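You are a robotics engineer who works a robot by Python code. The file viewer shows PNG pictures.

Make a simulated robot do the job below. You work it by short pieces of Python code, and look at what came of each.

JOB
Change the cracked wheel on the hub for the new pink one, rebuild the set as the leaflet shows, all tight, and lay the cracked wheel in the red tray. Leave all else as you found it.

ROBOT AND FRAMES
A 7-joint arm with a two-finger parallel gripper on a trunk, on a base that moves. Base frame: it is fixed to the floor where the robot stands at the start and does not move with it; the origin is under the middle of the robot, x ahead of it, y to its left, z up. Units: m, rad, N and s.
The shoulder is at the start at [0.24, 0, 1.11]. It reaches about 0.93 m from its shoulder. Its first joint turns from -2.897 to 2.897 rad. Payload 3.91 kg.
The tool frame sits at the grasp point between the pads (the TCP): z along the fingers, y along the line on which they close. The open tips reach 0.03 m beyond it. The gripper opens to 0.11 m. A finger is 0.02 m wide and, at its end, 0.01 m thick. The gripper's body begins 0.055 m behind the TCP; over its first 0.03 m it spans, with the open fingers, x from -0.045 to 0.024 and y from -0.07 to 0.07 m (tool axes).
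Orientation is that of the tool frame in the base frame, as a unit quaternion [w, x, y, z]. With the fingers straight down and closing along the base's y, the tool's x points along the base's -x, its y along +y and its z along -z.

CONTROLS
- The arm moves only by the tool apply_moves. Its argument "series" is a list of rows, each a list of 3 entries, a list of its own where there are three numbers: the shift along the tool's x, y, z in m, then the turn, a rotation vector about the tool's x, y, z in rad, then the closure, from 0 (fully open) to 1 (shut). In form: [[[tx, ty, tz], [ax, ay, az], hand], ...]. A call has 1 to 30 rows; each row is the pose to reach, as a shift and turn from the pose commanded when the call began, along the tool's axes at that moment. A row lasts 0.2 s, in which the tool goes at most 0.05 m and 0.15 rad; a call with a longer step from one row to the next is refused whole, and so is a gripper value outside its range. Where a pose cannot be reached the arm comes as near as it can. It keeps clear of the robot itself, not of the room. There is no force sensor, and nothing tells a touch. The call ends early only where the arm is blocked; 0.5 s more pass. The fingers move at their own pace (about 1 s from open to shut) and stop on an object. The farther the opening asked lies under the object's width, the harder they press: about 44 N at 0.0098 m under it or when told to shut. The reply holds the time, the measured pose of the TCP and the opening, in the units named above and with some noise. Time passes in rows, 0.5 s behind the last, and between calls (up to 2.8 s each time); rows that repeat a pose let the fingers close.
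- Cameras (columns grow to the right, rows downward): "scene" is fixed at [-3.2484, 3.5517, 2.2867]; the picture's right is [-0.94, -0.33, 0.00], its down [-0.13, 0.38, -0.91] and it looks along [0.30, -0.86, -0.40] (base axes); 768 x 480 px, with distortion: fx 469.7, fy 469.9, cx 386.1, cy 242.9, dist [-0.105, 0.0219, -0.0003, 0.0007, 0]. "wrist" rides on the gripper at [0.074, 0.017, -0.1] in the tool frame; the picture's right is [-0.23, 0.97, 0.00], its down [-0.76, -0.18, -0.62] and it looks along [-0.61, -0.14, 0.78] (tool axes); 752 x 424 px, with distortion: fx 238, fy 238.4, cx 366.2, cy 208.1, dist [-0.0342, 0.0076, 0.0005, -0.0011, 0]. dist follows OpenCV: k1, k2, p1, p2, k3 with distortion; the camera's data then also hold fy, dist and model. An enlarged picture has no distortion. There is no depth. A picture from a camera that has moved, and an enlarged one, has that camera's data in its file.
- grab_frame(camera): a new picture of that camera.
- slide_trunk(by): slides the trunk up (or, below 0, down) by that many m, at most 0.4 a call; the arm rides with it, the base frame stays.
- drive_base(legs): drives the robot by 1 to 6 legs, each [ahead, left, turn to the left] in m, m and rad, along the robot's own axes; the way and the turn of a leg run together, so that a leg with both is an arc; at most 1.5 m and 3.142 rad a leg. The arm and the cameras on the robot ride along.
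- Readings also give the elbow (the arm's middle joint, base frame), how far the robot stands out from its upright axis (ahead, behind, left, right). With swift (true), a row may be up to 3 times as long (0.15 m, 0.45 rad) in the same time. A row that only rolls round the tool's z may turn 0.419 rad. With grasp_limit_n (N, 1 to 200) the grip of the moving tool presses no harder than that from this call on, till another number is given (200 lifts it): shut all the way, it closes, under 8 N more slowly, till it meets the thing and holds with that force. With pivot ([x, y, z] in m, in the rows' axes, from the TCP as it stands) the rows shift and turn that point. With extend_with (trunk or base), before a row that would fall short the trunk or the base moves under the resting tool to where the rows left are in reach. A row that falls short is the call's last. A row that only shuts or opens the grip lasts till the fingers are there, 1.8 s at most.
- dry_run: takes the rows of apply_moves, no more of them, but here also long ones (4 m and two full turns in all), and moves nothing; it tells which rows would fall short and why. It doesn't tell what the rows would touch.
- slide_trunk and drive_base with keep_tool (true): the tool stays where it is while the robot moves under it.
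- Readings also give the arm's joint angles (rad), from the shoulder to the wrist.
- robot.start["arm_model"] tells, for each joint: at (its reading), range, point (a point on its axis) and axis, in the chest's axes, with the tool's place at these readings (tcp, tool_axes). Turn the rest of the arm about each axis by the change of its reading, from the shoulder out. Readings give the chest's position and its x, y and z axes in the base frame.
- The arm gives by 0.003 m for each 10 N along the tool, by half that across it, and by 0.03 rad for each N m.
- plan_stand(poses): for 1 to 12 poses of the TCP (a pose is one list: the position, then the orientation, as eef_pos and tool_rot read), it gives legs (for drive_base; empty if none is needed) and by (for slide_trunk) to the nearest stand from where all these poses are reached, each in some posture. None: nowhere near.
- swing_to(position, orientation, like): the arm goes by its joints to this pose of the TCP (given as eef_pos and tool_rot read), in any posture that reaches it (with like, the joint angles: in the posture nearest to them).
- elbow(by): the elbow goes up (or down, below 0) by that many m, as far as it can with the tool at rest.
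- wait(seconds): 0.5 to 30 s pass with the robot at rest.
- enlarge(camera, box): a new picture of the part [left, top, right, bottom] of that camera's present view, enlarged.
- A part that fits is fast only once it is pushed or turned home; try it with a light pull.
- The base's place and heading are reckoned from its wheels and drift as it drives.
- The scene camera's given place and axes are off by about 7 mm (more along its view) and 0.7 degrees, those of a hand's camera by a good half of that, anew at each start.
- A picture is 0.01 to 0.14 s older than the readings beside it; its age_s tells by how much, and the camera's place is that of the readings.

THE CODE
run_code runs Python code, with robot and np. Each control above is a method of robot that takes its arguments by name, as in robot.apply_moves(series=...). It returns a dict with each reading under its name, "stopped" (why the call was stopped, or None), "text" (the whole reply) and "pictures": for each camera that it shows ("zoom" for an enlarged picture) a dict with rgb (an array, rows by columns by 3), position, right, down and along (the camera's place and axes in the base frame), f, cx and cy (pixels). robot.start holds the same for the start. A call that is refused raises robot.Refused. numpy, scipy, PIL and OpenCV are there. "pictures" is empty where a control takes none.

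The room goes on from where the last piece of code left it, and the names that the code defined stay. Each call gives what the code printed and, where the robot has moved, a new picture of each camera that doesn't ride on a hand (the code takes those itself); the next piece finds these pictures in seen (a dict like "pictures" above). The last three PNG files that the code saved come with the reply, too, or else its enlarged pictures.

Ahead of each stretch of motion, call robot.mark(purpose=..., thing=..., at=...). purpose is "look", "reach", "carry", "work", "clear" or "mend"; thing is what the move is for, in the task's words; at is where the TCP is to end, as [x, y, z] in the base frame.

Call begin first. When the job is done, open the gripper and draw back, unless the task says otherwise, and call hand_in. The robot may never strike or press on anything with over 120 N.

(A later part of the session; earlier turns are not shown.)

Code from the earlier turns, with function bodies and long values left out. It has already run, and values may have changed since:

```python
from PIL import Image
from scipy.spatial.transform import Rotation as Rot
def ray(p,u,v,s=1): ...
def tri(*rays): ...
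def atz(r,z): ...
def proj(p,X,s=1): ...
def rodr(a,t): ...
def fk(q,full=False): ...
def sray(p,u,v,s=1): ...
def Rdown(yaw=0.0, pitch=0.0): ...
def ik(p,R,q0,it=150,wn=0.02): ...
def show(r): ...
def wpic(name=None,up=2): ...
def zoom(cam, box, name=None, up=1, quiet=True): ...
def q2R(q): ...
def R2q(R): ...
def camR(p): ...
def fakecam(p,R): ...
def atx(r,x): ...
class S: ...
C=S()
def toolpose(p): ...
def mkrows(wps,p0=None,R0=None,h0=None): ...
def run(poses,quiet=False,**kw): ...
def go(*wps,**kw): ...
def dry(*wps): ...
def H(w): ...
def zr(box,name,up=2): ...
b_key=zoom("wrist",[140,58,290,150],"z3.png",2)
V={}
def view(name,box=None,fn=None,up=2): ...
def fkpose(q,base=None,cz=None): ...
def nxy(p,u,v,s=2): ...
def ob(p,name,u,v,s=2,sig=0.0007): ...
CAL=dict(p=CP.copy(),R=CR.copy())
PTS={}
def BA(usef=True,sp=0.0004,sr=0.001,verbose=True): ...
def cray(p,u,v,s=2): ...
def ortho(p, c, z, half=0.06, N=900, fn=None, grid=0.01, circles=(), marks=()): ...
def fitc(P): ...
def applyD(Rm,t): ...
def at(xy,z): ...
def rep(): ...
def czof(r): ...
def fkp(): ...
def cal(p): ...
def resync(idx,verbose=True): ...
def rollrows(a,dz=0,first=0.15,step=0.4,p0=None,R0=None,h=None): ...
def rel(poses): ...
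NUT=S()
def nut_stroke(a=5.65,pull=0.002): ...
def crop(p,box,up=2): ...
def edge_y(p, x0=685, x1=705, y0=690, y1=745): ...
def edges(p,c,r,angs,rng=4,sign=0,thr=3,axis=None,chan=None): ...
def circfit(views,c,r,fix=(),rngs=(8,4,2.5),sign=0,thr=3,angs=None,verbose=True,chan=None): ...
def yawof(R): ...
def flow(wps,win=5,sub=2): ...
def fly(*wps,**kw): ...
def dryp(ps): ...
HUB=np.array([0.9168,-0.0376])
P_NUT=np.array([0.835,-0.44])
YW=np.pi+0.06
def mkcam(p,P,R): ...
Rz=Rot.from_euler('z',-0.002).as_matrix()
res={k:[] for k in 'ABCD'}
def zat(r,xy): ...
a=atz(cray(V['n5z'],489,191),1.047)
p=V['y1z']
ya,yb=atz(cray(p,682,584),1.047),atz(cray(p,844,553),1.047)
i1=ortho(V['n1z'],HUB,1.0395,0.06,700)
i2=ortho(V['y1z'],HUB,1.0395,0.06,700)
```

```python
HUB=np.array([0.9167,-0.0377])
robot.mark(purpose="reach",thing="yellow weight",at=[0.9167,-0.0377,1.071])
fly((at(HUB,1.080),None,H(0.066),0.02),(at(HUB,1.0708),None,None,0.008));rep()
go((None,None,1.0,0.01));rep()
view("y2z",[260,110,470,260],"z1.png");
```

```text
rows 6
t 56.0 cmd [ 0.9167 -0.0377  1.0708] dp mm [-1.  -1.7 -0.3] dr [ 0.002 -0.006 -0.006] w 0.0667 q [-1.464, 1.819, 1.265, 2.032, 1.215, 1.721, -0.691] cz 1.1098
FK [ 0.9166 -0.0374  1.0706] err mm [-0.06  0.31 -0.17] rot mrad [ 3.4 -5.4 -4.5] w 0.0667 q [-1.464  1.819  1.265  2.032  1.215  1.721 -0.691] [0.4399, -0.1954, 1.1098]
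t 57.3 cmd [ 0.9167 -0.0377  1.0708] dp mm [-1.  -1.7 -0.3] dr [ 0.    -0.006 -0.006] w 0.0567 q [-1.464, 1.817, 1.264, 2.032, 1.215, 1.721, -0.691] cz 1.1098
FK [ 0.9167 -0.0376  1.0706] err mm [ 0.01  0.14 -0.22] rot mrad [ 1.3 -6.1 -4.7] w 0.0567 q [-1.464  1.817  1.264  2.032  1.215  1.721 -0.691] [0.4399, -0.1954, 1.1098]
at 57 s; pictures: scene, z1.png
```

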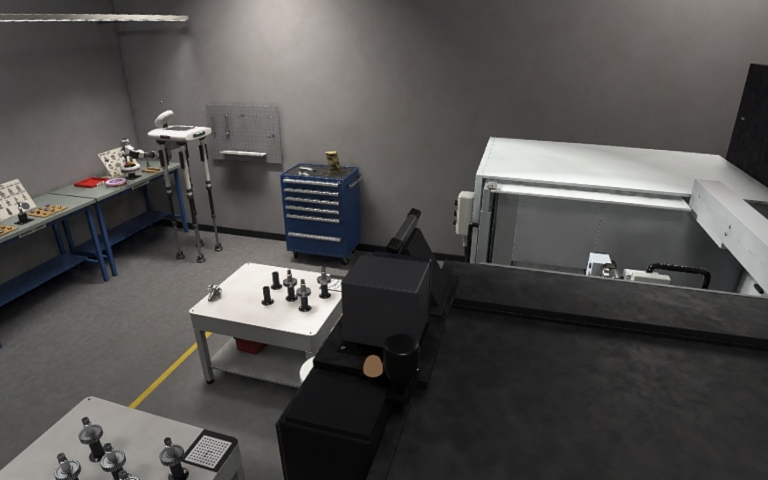

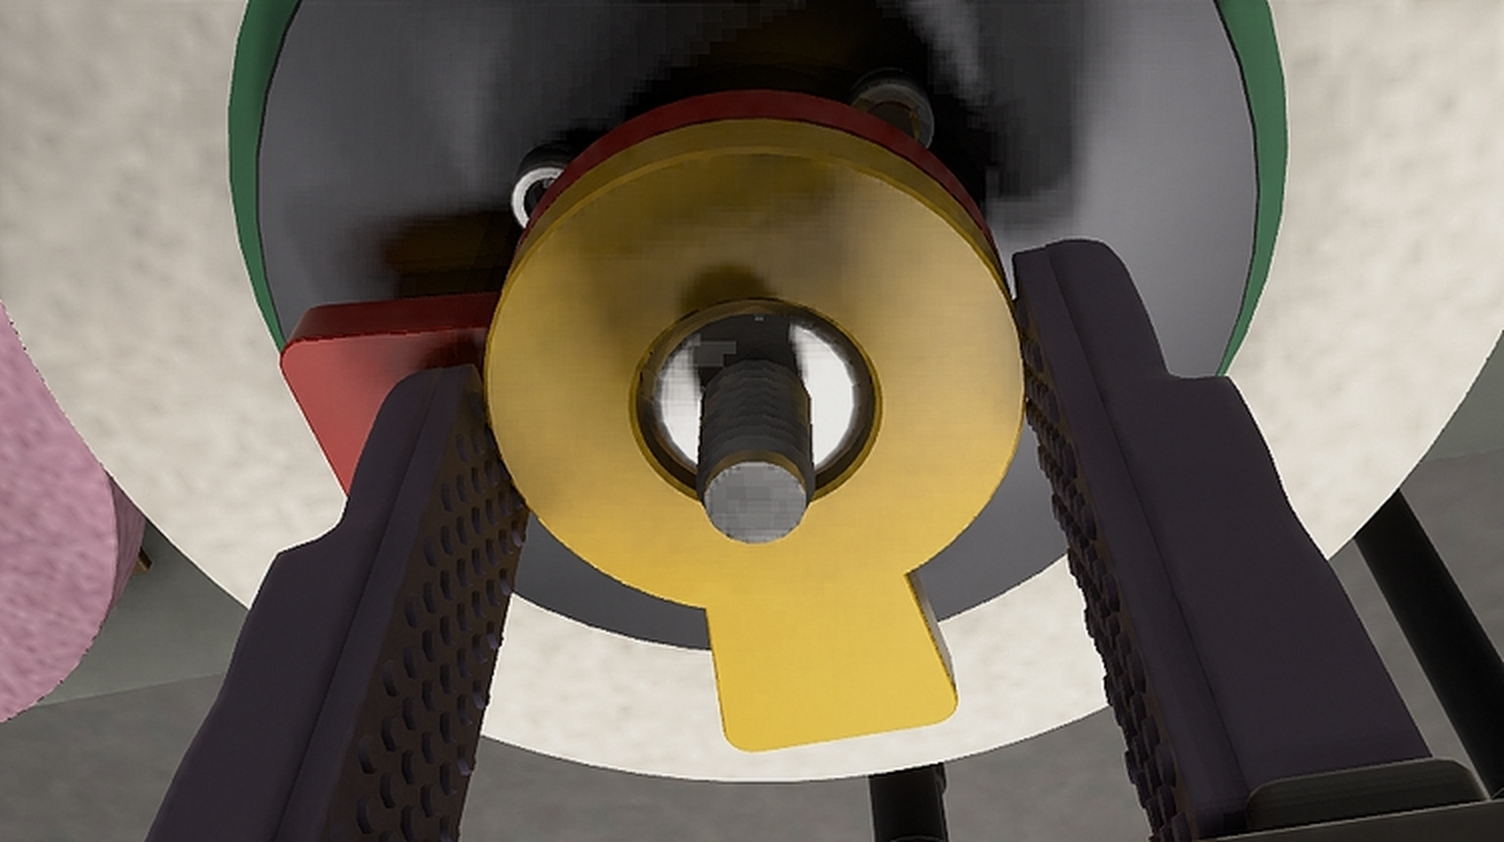

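```python
YEL=S();YEL.hub=(C.p.copy(),C.R.copy(),fkp())
P_YEL=np.array([0.852,-0.52]);P_RED=np.array([0.856,-0.605])
robot.mark(purpose="carry",thing="yellow weight",at=[0.852,-0.52,0.9115])
fly((at(HUB,1.082),None,None,0.008),(at(HUB,1.108),None,None,0.02));rep()
view("y3z",[260,60,470,260],"z1.png");
```

```text
rows 5
t 58.7 cmd [ 0.9167 -0.0377  1.108 ] dp mm [-1.2 -0.8  1.4] dr [ 0.    -0.006 -0.006] w 0.0567 q [-1.459, 1.866, 1.201, 1.977, 1.15, 1.772, -0.677] cz 1.1098
FK [ 0.9158 -0.0367  1.109 ] err mm [-0.9   1.01  0.98] rot mrad [ 1.8 -4.8 -1.9] w 0.0567 q [-1.459  1.866  1.201  1.977  1.15   1.772 -0.677] [0.4401, -0.1954, 1.1098]
at 59 s; pictures: scene, z1.png
```

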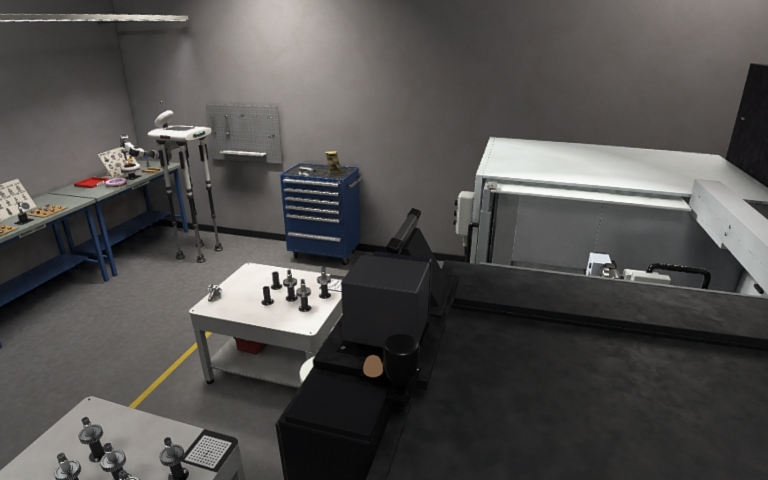

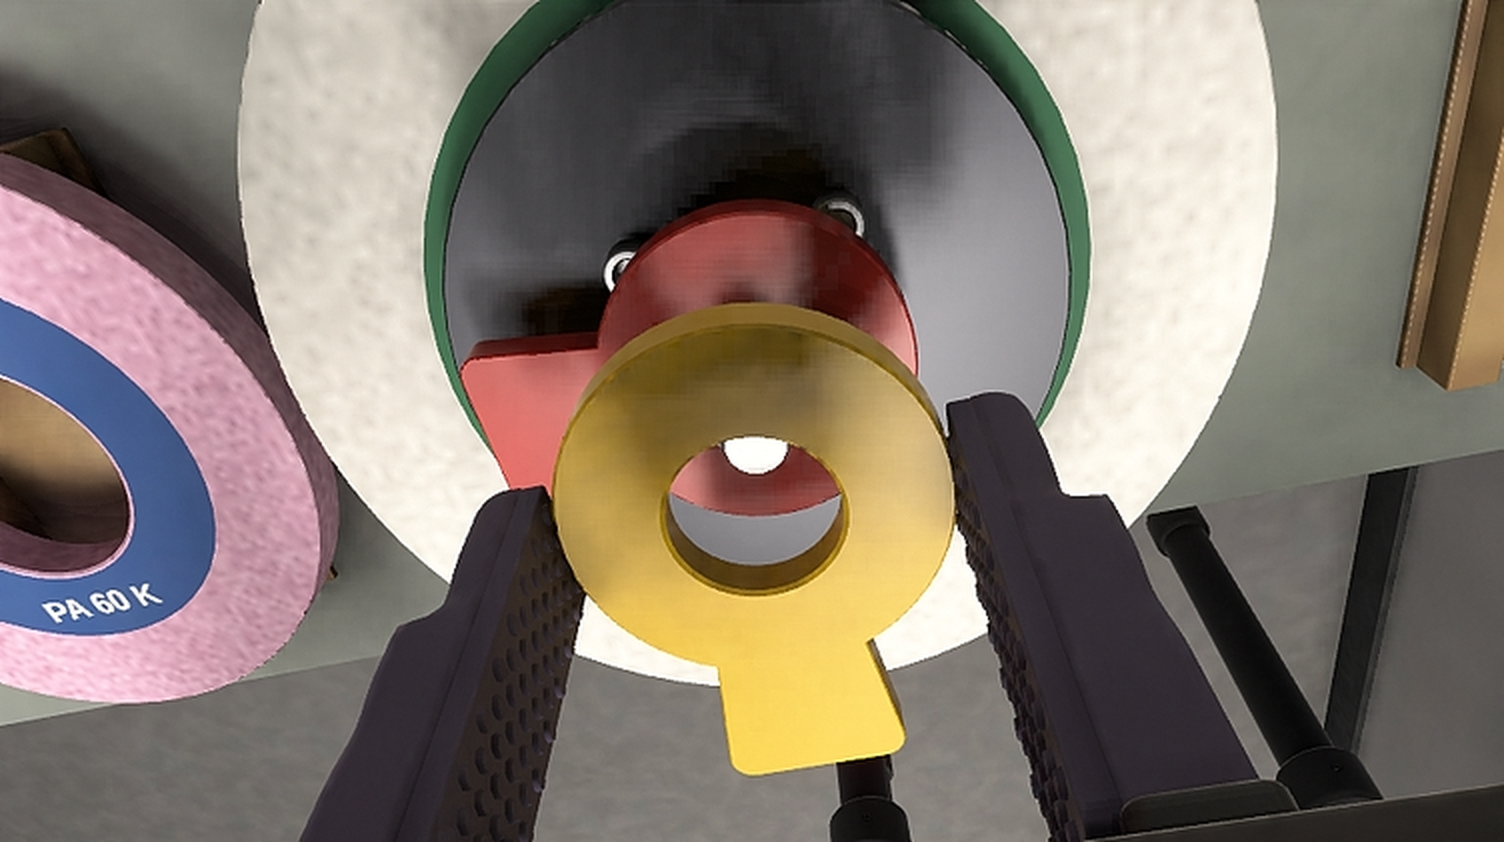

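```python
fly(((0.875,-0.30,1.10),None,None,0.045),(at(P_YEL,0.96),None,None,0.045),(at(P_YEL,0.921),None,None,0.02),(at(P_YEL,0.9116),None,None,0.006));rep()
YEL.pick=(C.p.copy(),C.R.copy(),fkp());view("y4z",[260,60,470,260],"z1.png")
robot.mark(purpose="clear",thing="yellow weight",at=[0.852,-0.52,0.96])
go((None,None,H(0.069),0.01));view("y5z",[260,60,470,260],"z2.png")
robot.mark(purpose="reach",thing="red weight",at=[0.9167,-0.0377,1.0628])
YR=np.pi/2+0.06
fly((at(P_YEL,0.96),None,None,0.03),((0.865,-0.28,1.10),Rdown(YR+0.7),None,0.045),(at(HUB,1.108),Rdown(YR),None,0.045),(at(HUB,1.073),None,None,0.02),(at(HUB,1.0628),None,None,0.008));rep()
view("r1z",[260,60,470,260],"z3.png");
```

```text
rows 18
t 62.6 cmd [ 0.852  -0.52    0.9116] dp mm [-1.7 -0.1  2.7] dr [ 0.002  0.002 -0.004] w 0.0567 q [-0.187, 1.756, 1.67, 1.995, 1.44, 1.407, -1.847] cz 1.1089
FK [ 0.8519 -0.5189  0.9121] err mm [-0.12  1.15  0.47] rot mrad [ 1.7  0.6 -2.9] w 0.0567 q [-0.187  1.756  1.67   1.995  1.44   1.407 -1.847] [0.4405, -0.1954, 1.1089]
t 63.4 cmd [ 0.852  -0.52    0.9116] dp mm [-1.2 -0.8 -0.8] dr [ 0.002  0.002 -0.004] w 0.0687 q [-0.187, 1.754, 1.672, 1.995, 1.442, 1.405, -1.847] cz 1.1088
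rows 20
t 67.7 cmd [ 0.9167 -0.0377  1.0628] dp mm [-1.6 -0.6  0.7] dr [-0.    -0.    -0.001] w 0.0687 q [-1.466, 1.808, 1.281, 2.04, 1.225, 1.712, 0.871] cz 1.1116
FK [ 0.9161 -0.0371  1.0638] err mm [-0.61  0.6   0.98] rot mrad [-0.7 -0.3  4.2] w 0.0687 q [-1.466  1.808  1.281  2.04   1.225  1.712  0.871] [0.4392, -0.1957, 1.1116]
at 68 s; pictures: scene, z1.png, z2.png, z3.png
```

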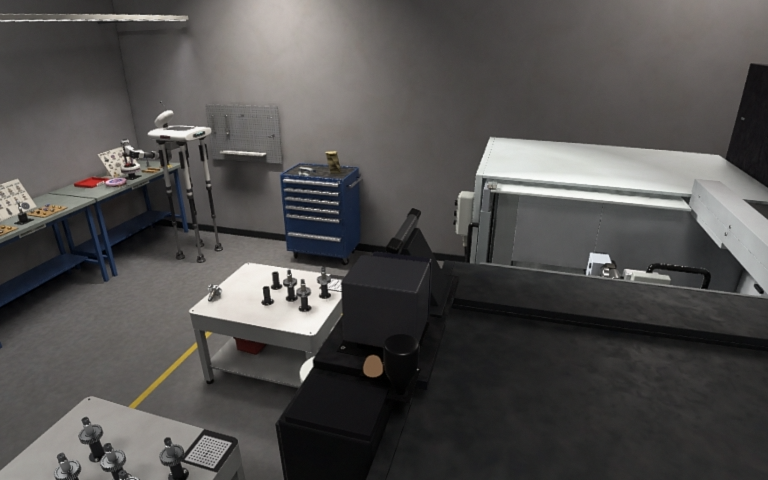

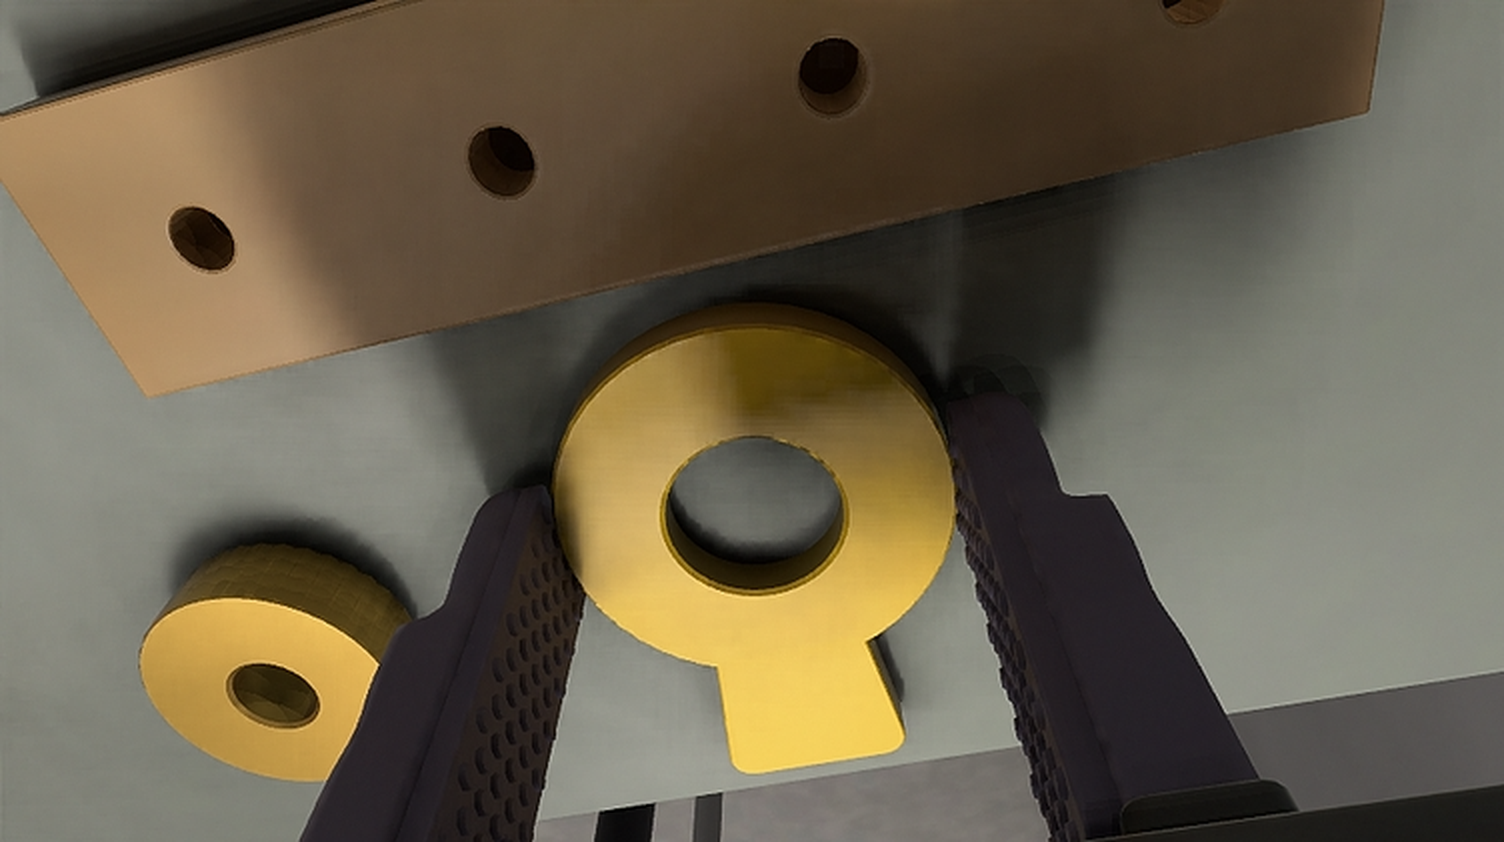

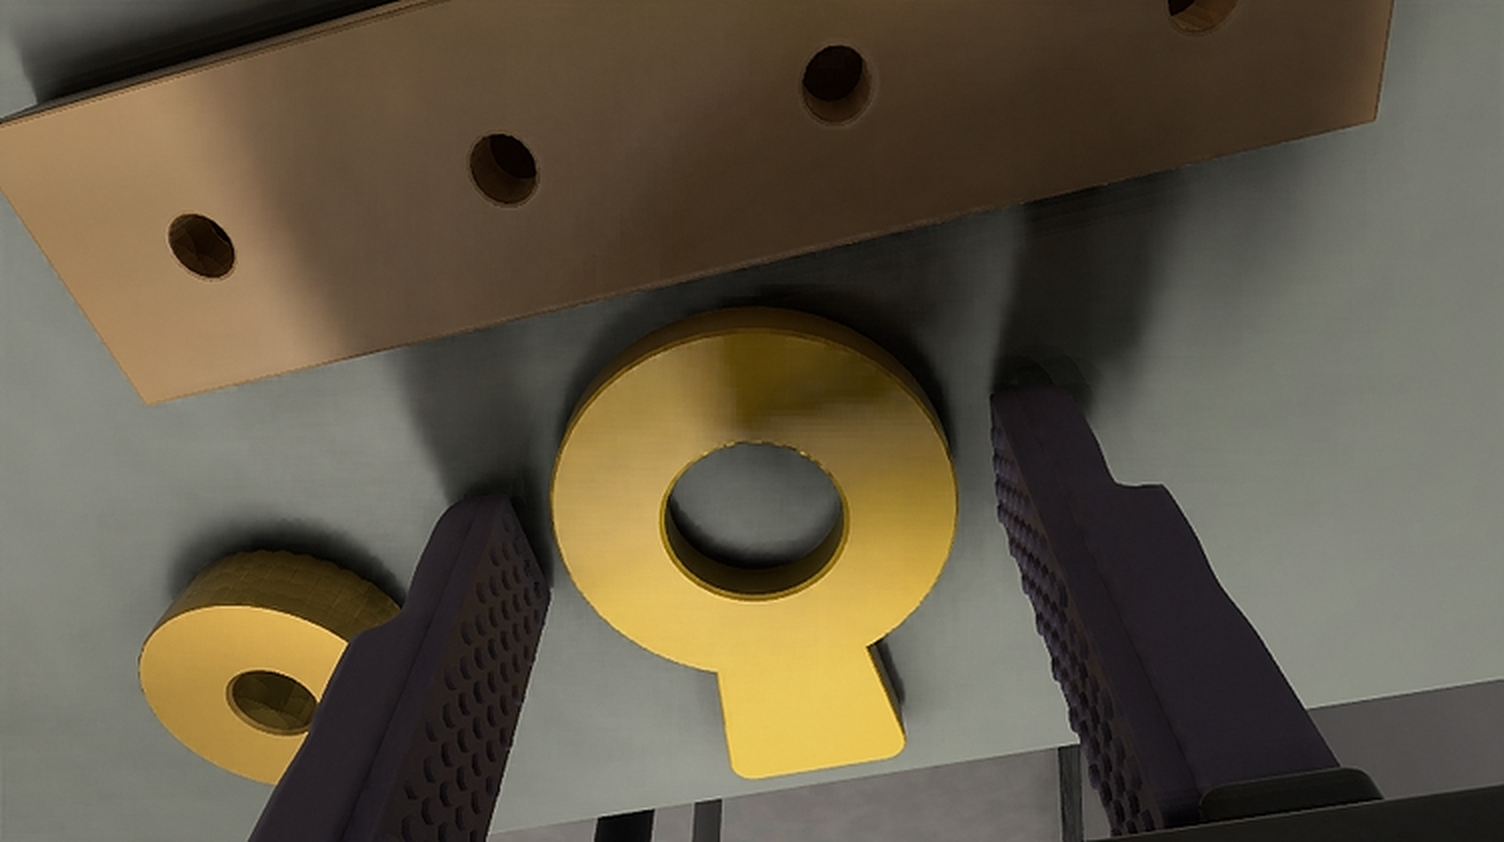

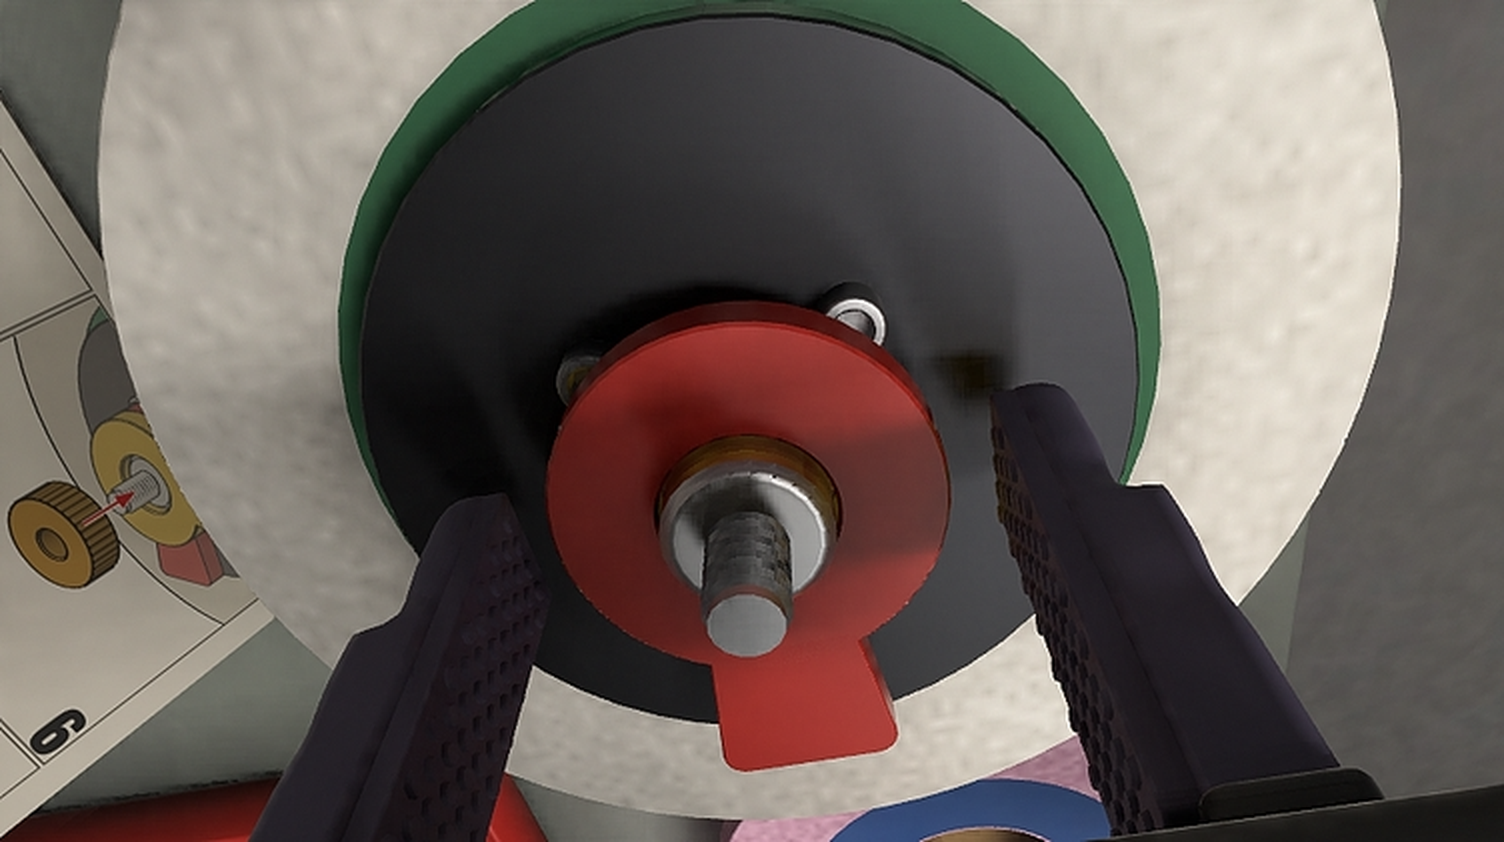

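```python
RED=S()
go((C.p+[0,0,-0.0004],None,1.0,0.01));rep();RED.hub=(C.p.copy(),C.R.copy(),fkp());view("r2z",[260,60,470,260])
robot.mark(purpose="carry",thing="red weight",at=[0.856,-0.605,0.9115])
fly((at(HUB,1.081),None,None,0.01),(at(HUB,1.108),None,None,0.02));rep()
view("r3z",[260,60,470,260],"z1.png");view("r3y",[305,85,430,156],"z2.png");
```

```text
t 68.9 cmd [ 0.9167 -0.0377  1.0624] dp mm [-1.2 -0.6  1.1] dr [ 0.001 -0.001 -0.001] w 0.0568 q [-1.466, 1.808, 1.281, 2.04, 1.227, 1.712, 0.871] cz 1.1116
FK [ 0.9163 -0.0368  1.0638] err mm [-0.37  0.92  1.38] rot mrad [ 0.9 -1.5  4.5] w 0.0568 q [-1.466  1.808  1.281  2.04   1.227  1.712  0.871] [0.4392, -0.1957, 1.1116]
rows 6
t 71.0 cmd [ 0.9167 -0.0377  1.108 ] dp mm [-1.1 -0.4  0.7] dr [ 0.001 -0.001  0.002] w 0.0568 q [-1.457, 1.862, 1.204, 1.976, 1.152, 1.773, 0.888] cz 1.1116
FK [ 0.9162 -0.0366  1.1091] err mm [-0.48  1.11  1.1 ] rot mrad [-0.1 -2.   4.1] w 0.0568 q [-1.457  1.862  1.204  1.976  1.152  1.773  0.888] [0.4393, -0.1957, 1.1116]
at 71 s; pictures: scene, z1.png, z2.png
```

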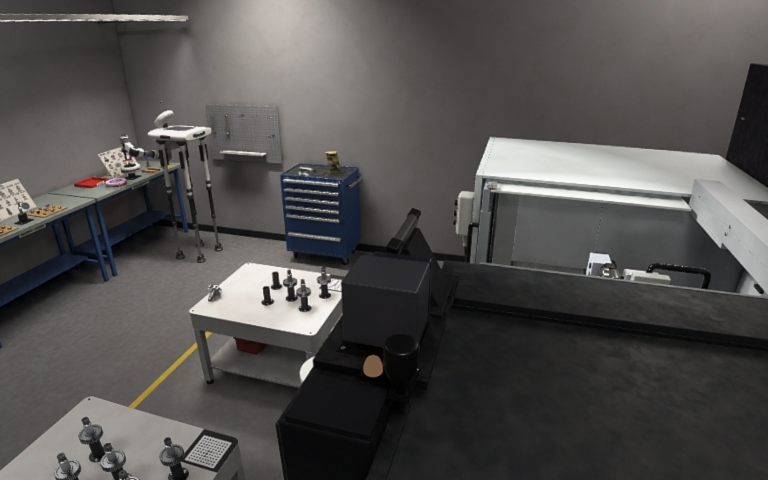

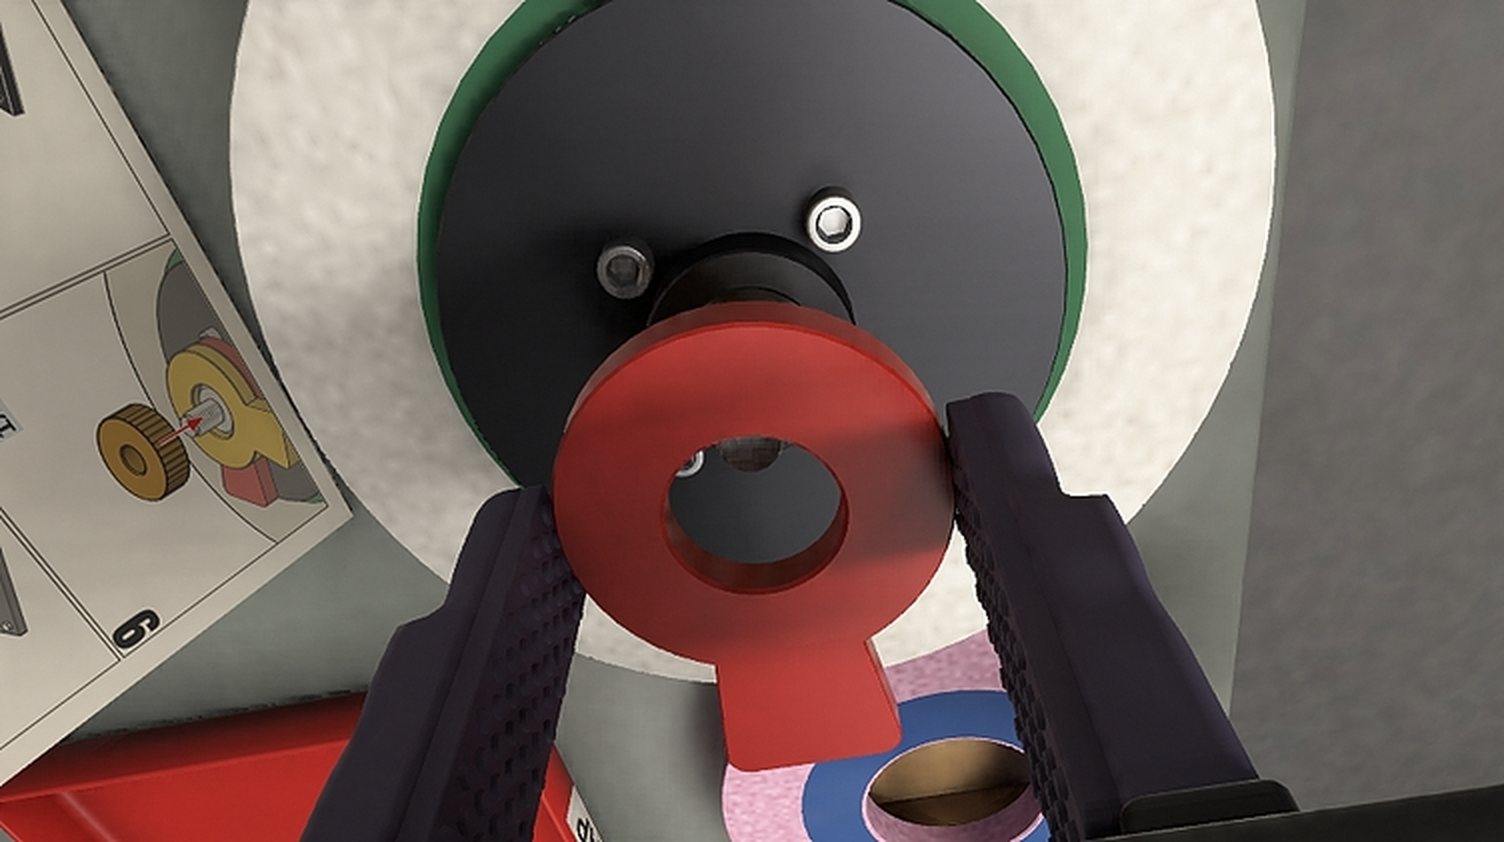

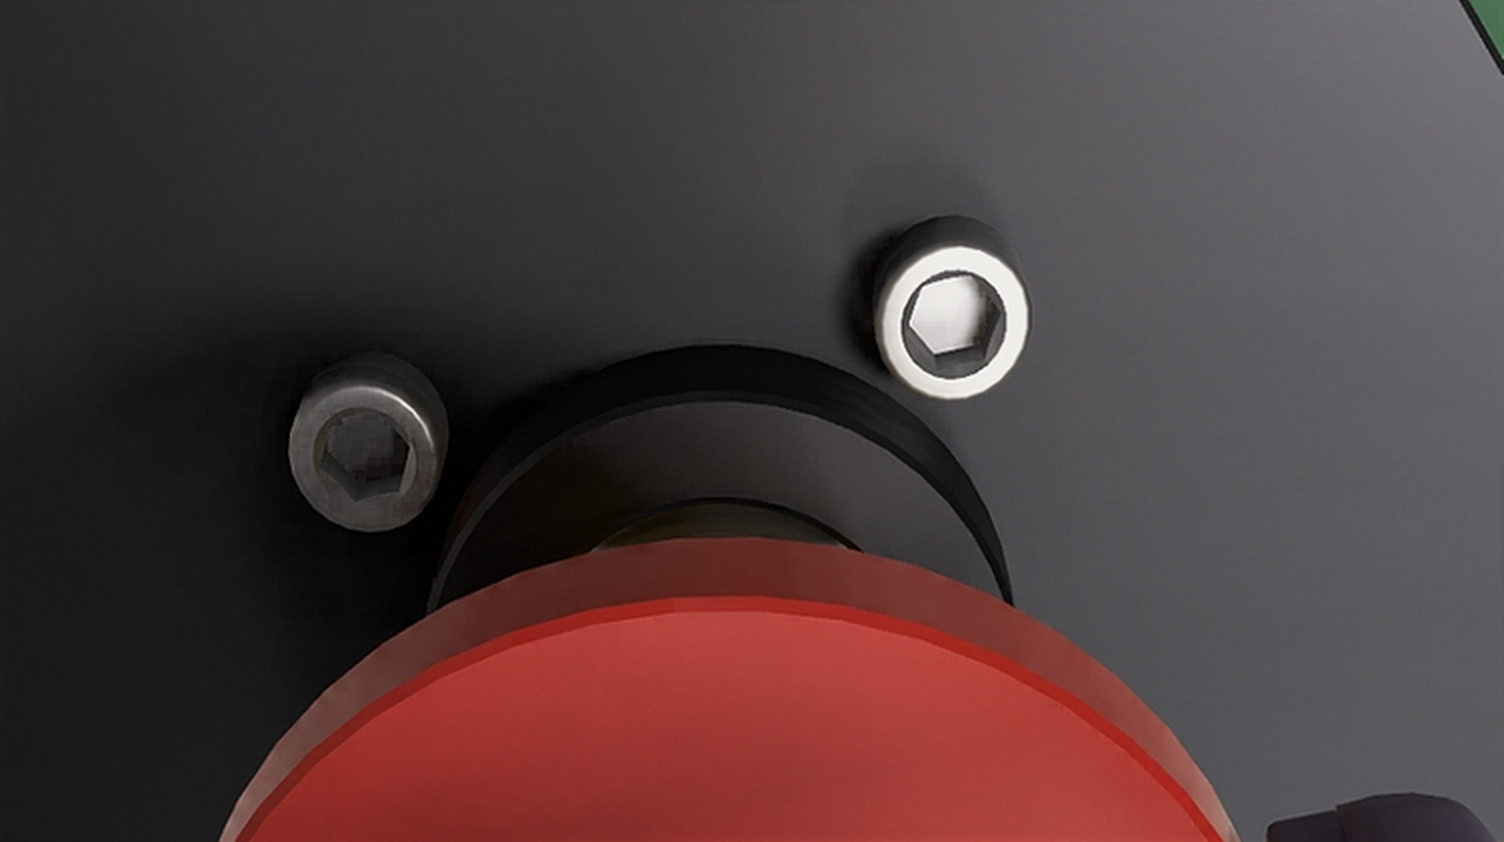

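```python
KEYXY=PTS['kt'][:2]
print("handle",zat(cray(b_key,676,625),KEYXY),zat(cray(b_key,672,722),KEYXY),atz(cray(b_key,450,715),1.01),atz(cray(b_key,888,700),1.01))
fly(((0.875,-0.32,1.10),Rdown(YR+0.8),None,0.045),(at(P_RED,0.96),Rdown(YW),None,0.045),(at(P_RED,0.921),None,None,0.02),(at(P_RED,0.9116),None,None,0.006));rep()
RED.pick=(C.p.copy(),C.R.copy(),fkp());view("r4z",[260,60,470,260])
robot.mark(purpose="clear",thing="red weight",at=[0.856,-0.605,0.96])
go((None,None,H(0.069),0.01));view("r5z",[260,60,470,260],"z1.png")
wps=[(at(P_RED,0.965),None,None,0.03),((0.99,-0.53,1.08),None,H(0.1),0.045),(at(KEYXY,1.085),None,None,0.04)]
dryp(flow(wps))
robot.mark(purpose="reach",thing="hex key",at=[1.1014,-0.4572,1.085])
fly(*wps);rep()
view("k1",None,"w.png");view("k1z",[280,70,470,200],"z2.png");
```

```text
handle [ 1.1008 -0.4584  0.9814] [ 1.1005 -0.459   1.0026] [ 1.0813 -0.4868  1.01  ] [ 1.0854 -0.4134  1.01  ]
rows 20
t 75.4 cmd [ 0.856  -0.605   0.9116] dp mm [-0.7  0.  -0.3] dr [ 0.006  0.    -0.   ] w 0.0568 q [0.056, 1.758, 1.716, 1.742, 1.408, 1.403, -1.833] cz 1.1117
FK [ 0.8554 -0.6048  0.9125] err mm [-0.58  0.24  0.88] rot mrad [ 4.9 -0.5  0.8] w 0.0568 q [ 0.056  1.758  1.716  1.742  1.408  1.403 -1.833] [0.4392, -0.1956, 1.1117]
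t 76.2 cmd [ 0.856  -0.605   0.9116] dp mm [-1.1 -1.6 -0.9] dr [ 0.006 -0.002 -0.002] w 0.0689 q [0.056, 1.756, 1.717, 1.742, 1.412, 1.4, -1.833] cz 1.1116
every row is in reach
rows 12
t 79.1 cmd [ 1.1014 -0.4572  1.085 ] dp mm [-2.7 -1.4 -0.9] dr [-0.002  0.002 -0.   ] w 0.0995 q [-0.166, 1.897, 1.557, 1.148, 1.276, 1.714, -1.068] cz 1.1117
FK [ 1.1002 -0.4562  1.0843] err mm [-1.14  0.92 -0.72] rot mrad [-0.9  0.3  0.3] w 0.0995 q [-0.166  1.897  1.557  1.148  1.276  1.714 -1.068] [0.4392, -0.1957, 1.1117]
at 79 s; pictures: scene, z1.png, w.png, z2.png
```

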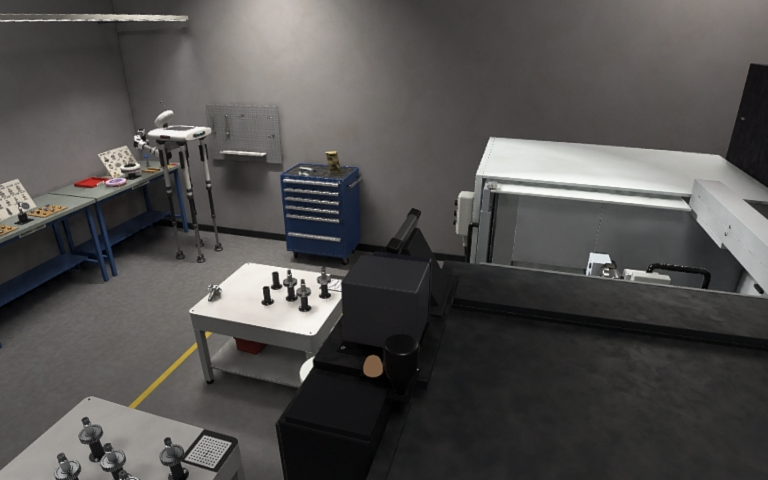

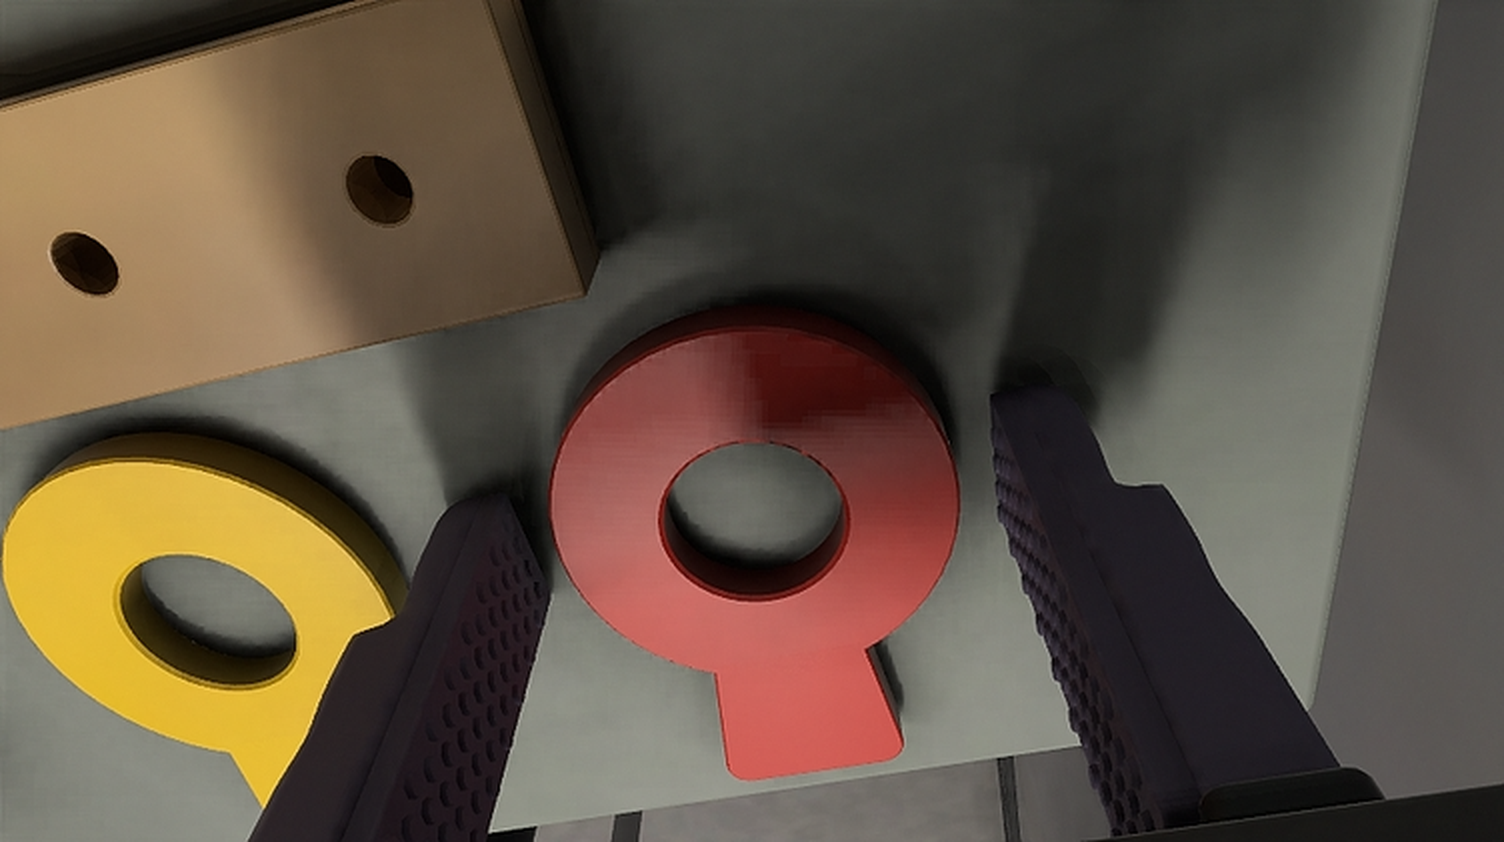

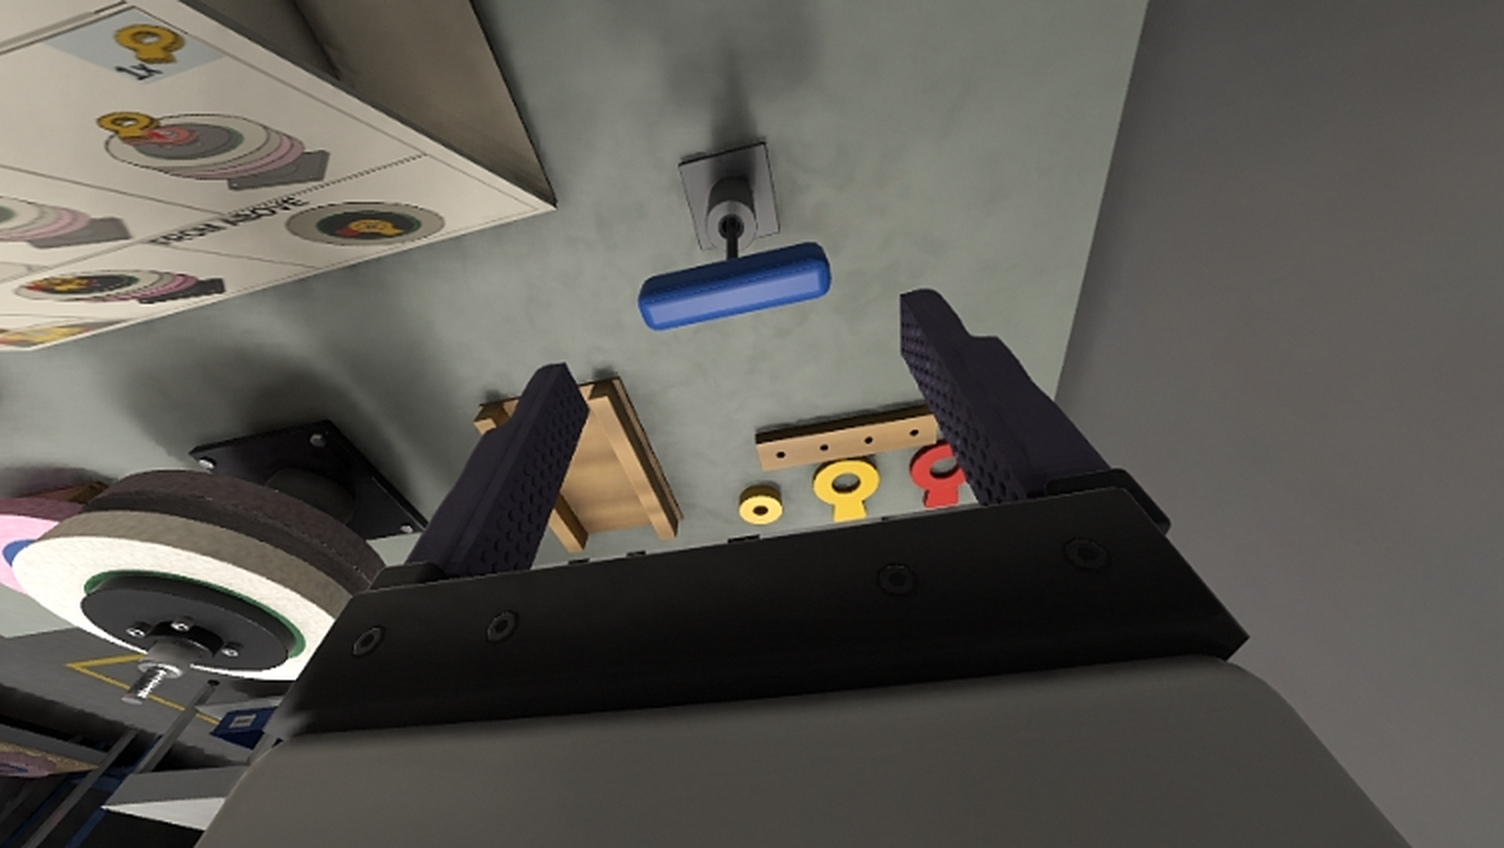

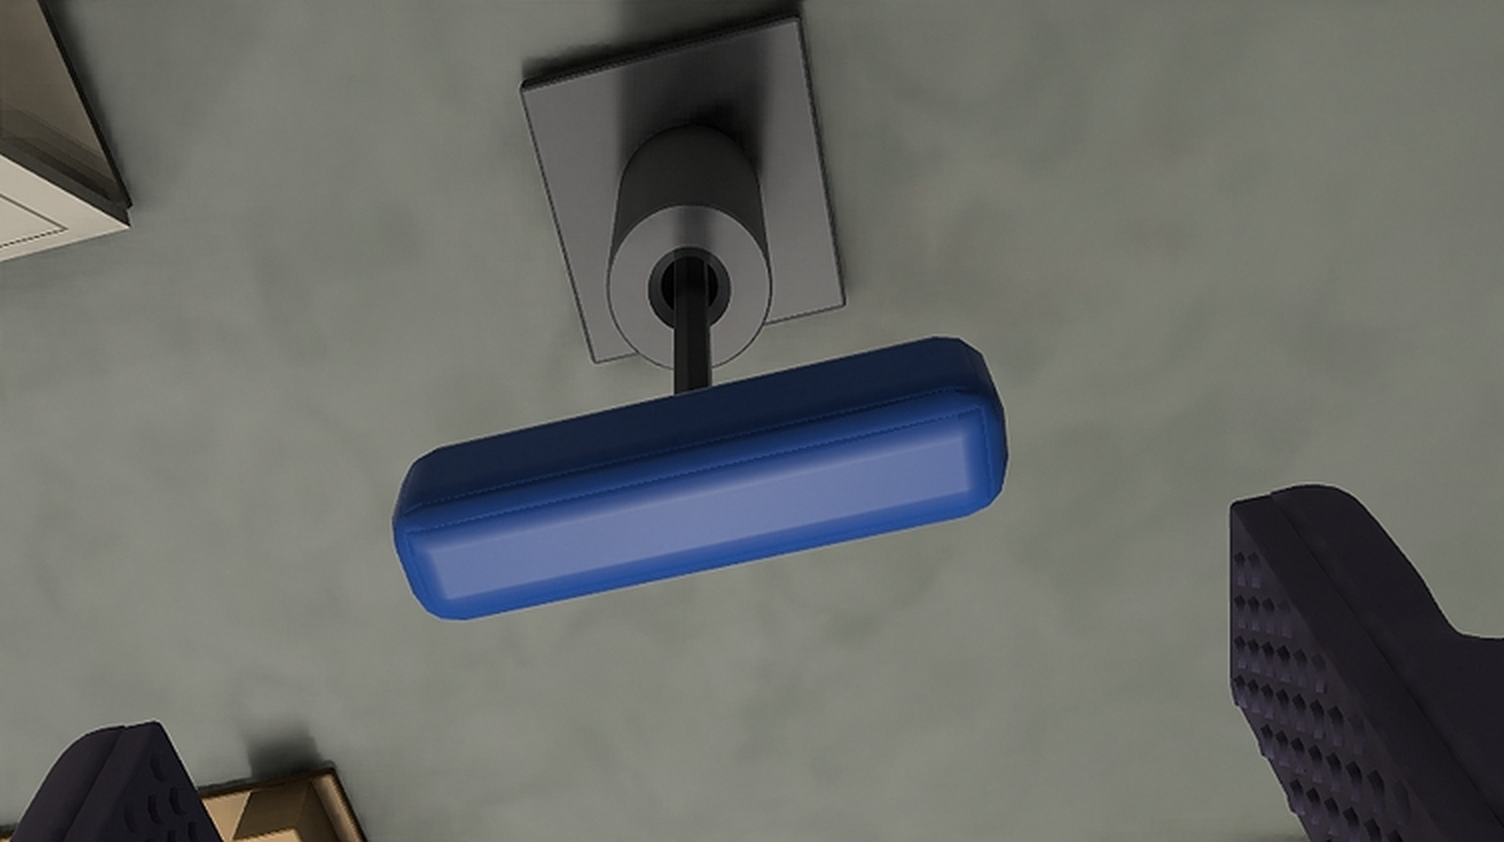

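```python
view("k1h",[0,200,230,360],"z1.png")
p=V['k1z'];cal(p)
for n,a in dict(kt=(690,288),k3=(523,92),k1=(596,362),k2=(845,304)).items(): ob(p,n,*a)
p=V['y5z'];cal(p)
for n,a in dict(h4=(201,246),h3=(504,169),h2=(838,85),s2=(149,405),s1=(1377,120)).items(): ob(p,n,*a,sig=0.001)
p=V['r5z'];cal(p)
for n,a in dict(h2=(85,264),h1=(380,190),s1=(585,294)).items(): ob(p,n,*a,sig=0.001)
p=V['r1z'];cal(p);ob(p,'stud',746,625,sig=0.0015)
p=V['y2z'];cal(p);ob(p,'stud',755,502,sig=0.0015)
BA(sp=0.0005,sr=0.0012)
for n in ['stud','h1','h2','h3','h4','kt','k1','r1','r5','s2']:print(n,PTS[n])
print("handle top centre",tri(cray(V['k1z'],700,515),cray(b_key,672,730)))
KEYXY=PTS['kt'][:2]
Image.fromarray(ortho(V['k1z'],KEYXY,1.0,0.05,800)).save("z2.png")
```

```text
cost 27.75502894638031 cam [-0.1853  0.4896  5.8331  2.2966 -0.2594 -7.0738 -0.6015 -0.6581] sd [0.3879 0.2157 0.939  1.0919 1.5908 1.0579 0.2147 1.0504]
worst [(2, 'y2', np.float64(1.2)), (2, 'stud', np.float64(1.2)), (1, 'stud', np.float64(1.1)), (12, 's2', np.float64(1.0)), (0, 's2', np.float64(1.0))]
0 [-0.3944  0.5412  0.3206  1.5481  0.0405  0.3818]
1 [ 0.0702 -0.2702  0.1629  0.3019  0.5428 -1.1653]
2 [-0.1682  0.1354  0.145  -2.3767  0.3349 -0.462 ]
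3 [ 0.1061 -0.0237  0.1259  0.0069  0.0007 -0.02  ]
4 [-0.0832  0.1015  0.2622 -0.0291  0.0649  0.0627]
5 [ 0.1271 -0.5463 -0.3283 -0.0476 -0.012  -0.0008]
6 [-0.3303  0.1423 -0.1493  0.1123  0.0772 -0.1219]
11 [ 0.3846 -0.1153 -0.0022 -0.0503 -0.3943  0.6125]
12 [ 0.4275  0.2617 -0.5857  0.0756  0.0639  0.6245]
15 [ 0.1274  0.2172 -0.0434  0.0641 -0.0385 -0.0015]
17 [-0.243   0.0781  0.1831  0.0035  0.0107 -0.0001]
20 [ 0.1152  0.0563  0.3283  0.074  -0.0461  0.2384]
21 [-0.2069 -0.312  -0.2721 -0.001   0.0021 -0.0016]
25 [ 0.2746  0.3167 -0.2504 -0.0591  0.0408  0.1337]
26 [-0.1949 -0.7066  0.0359 -0.6261  0.097  -0.1049]
stud [ 0.9167 -0.0376  1.0627]
h1 [ 0.9081 -0.5726  0.893 ]
h2 [ 0.906  -0.5366  0.8932]
h3 [ 0.9039 -0.5007  0.893 ]
h4 [ 0.9018 -0.4647  0.8929]
kt [ 1.1018 -0.457   0.9334]
k1 [ 1.0761 -0.4339  0.8829]
r1 [ 0.8143 -0.2495  0.9029]
r5 [ 0.9884 -0.3329  0.9022]
s2 [ 0.8849 -0.4482  0.8928]
handle top centre (array([ 1.0971, -0.4573,  1.0063]), [0.000293629883949585, 0.00029362988394977444])
at 79 s; pictures: z1.png, z2.png
```

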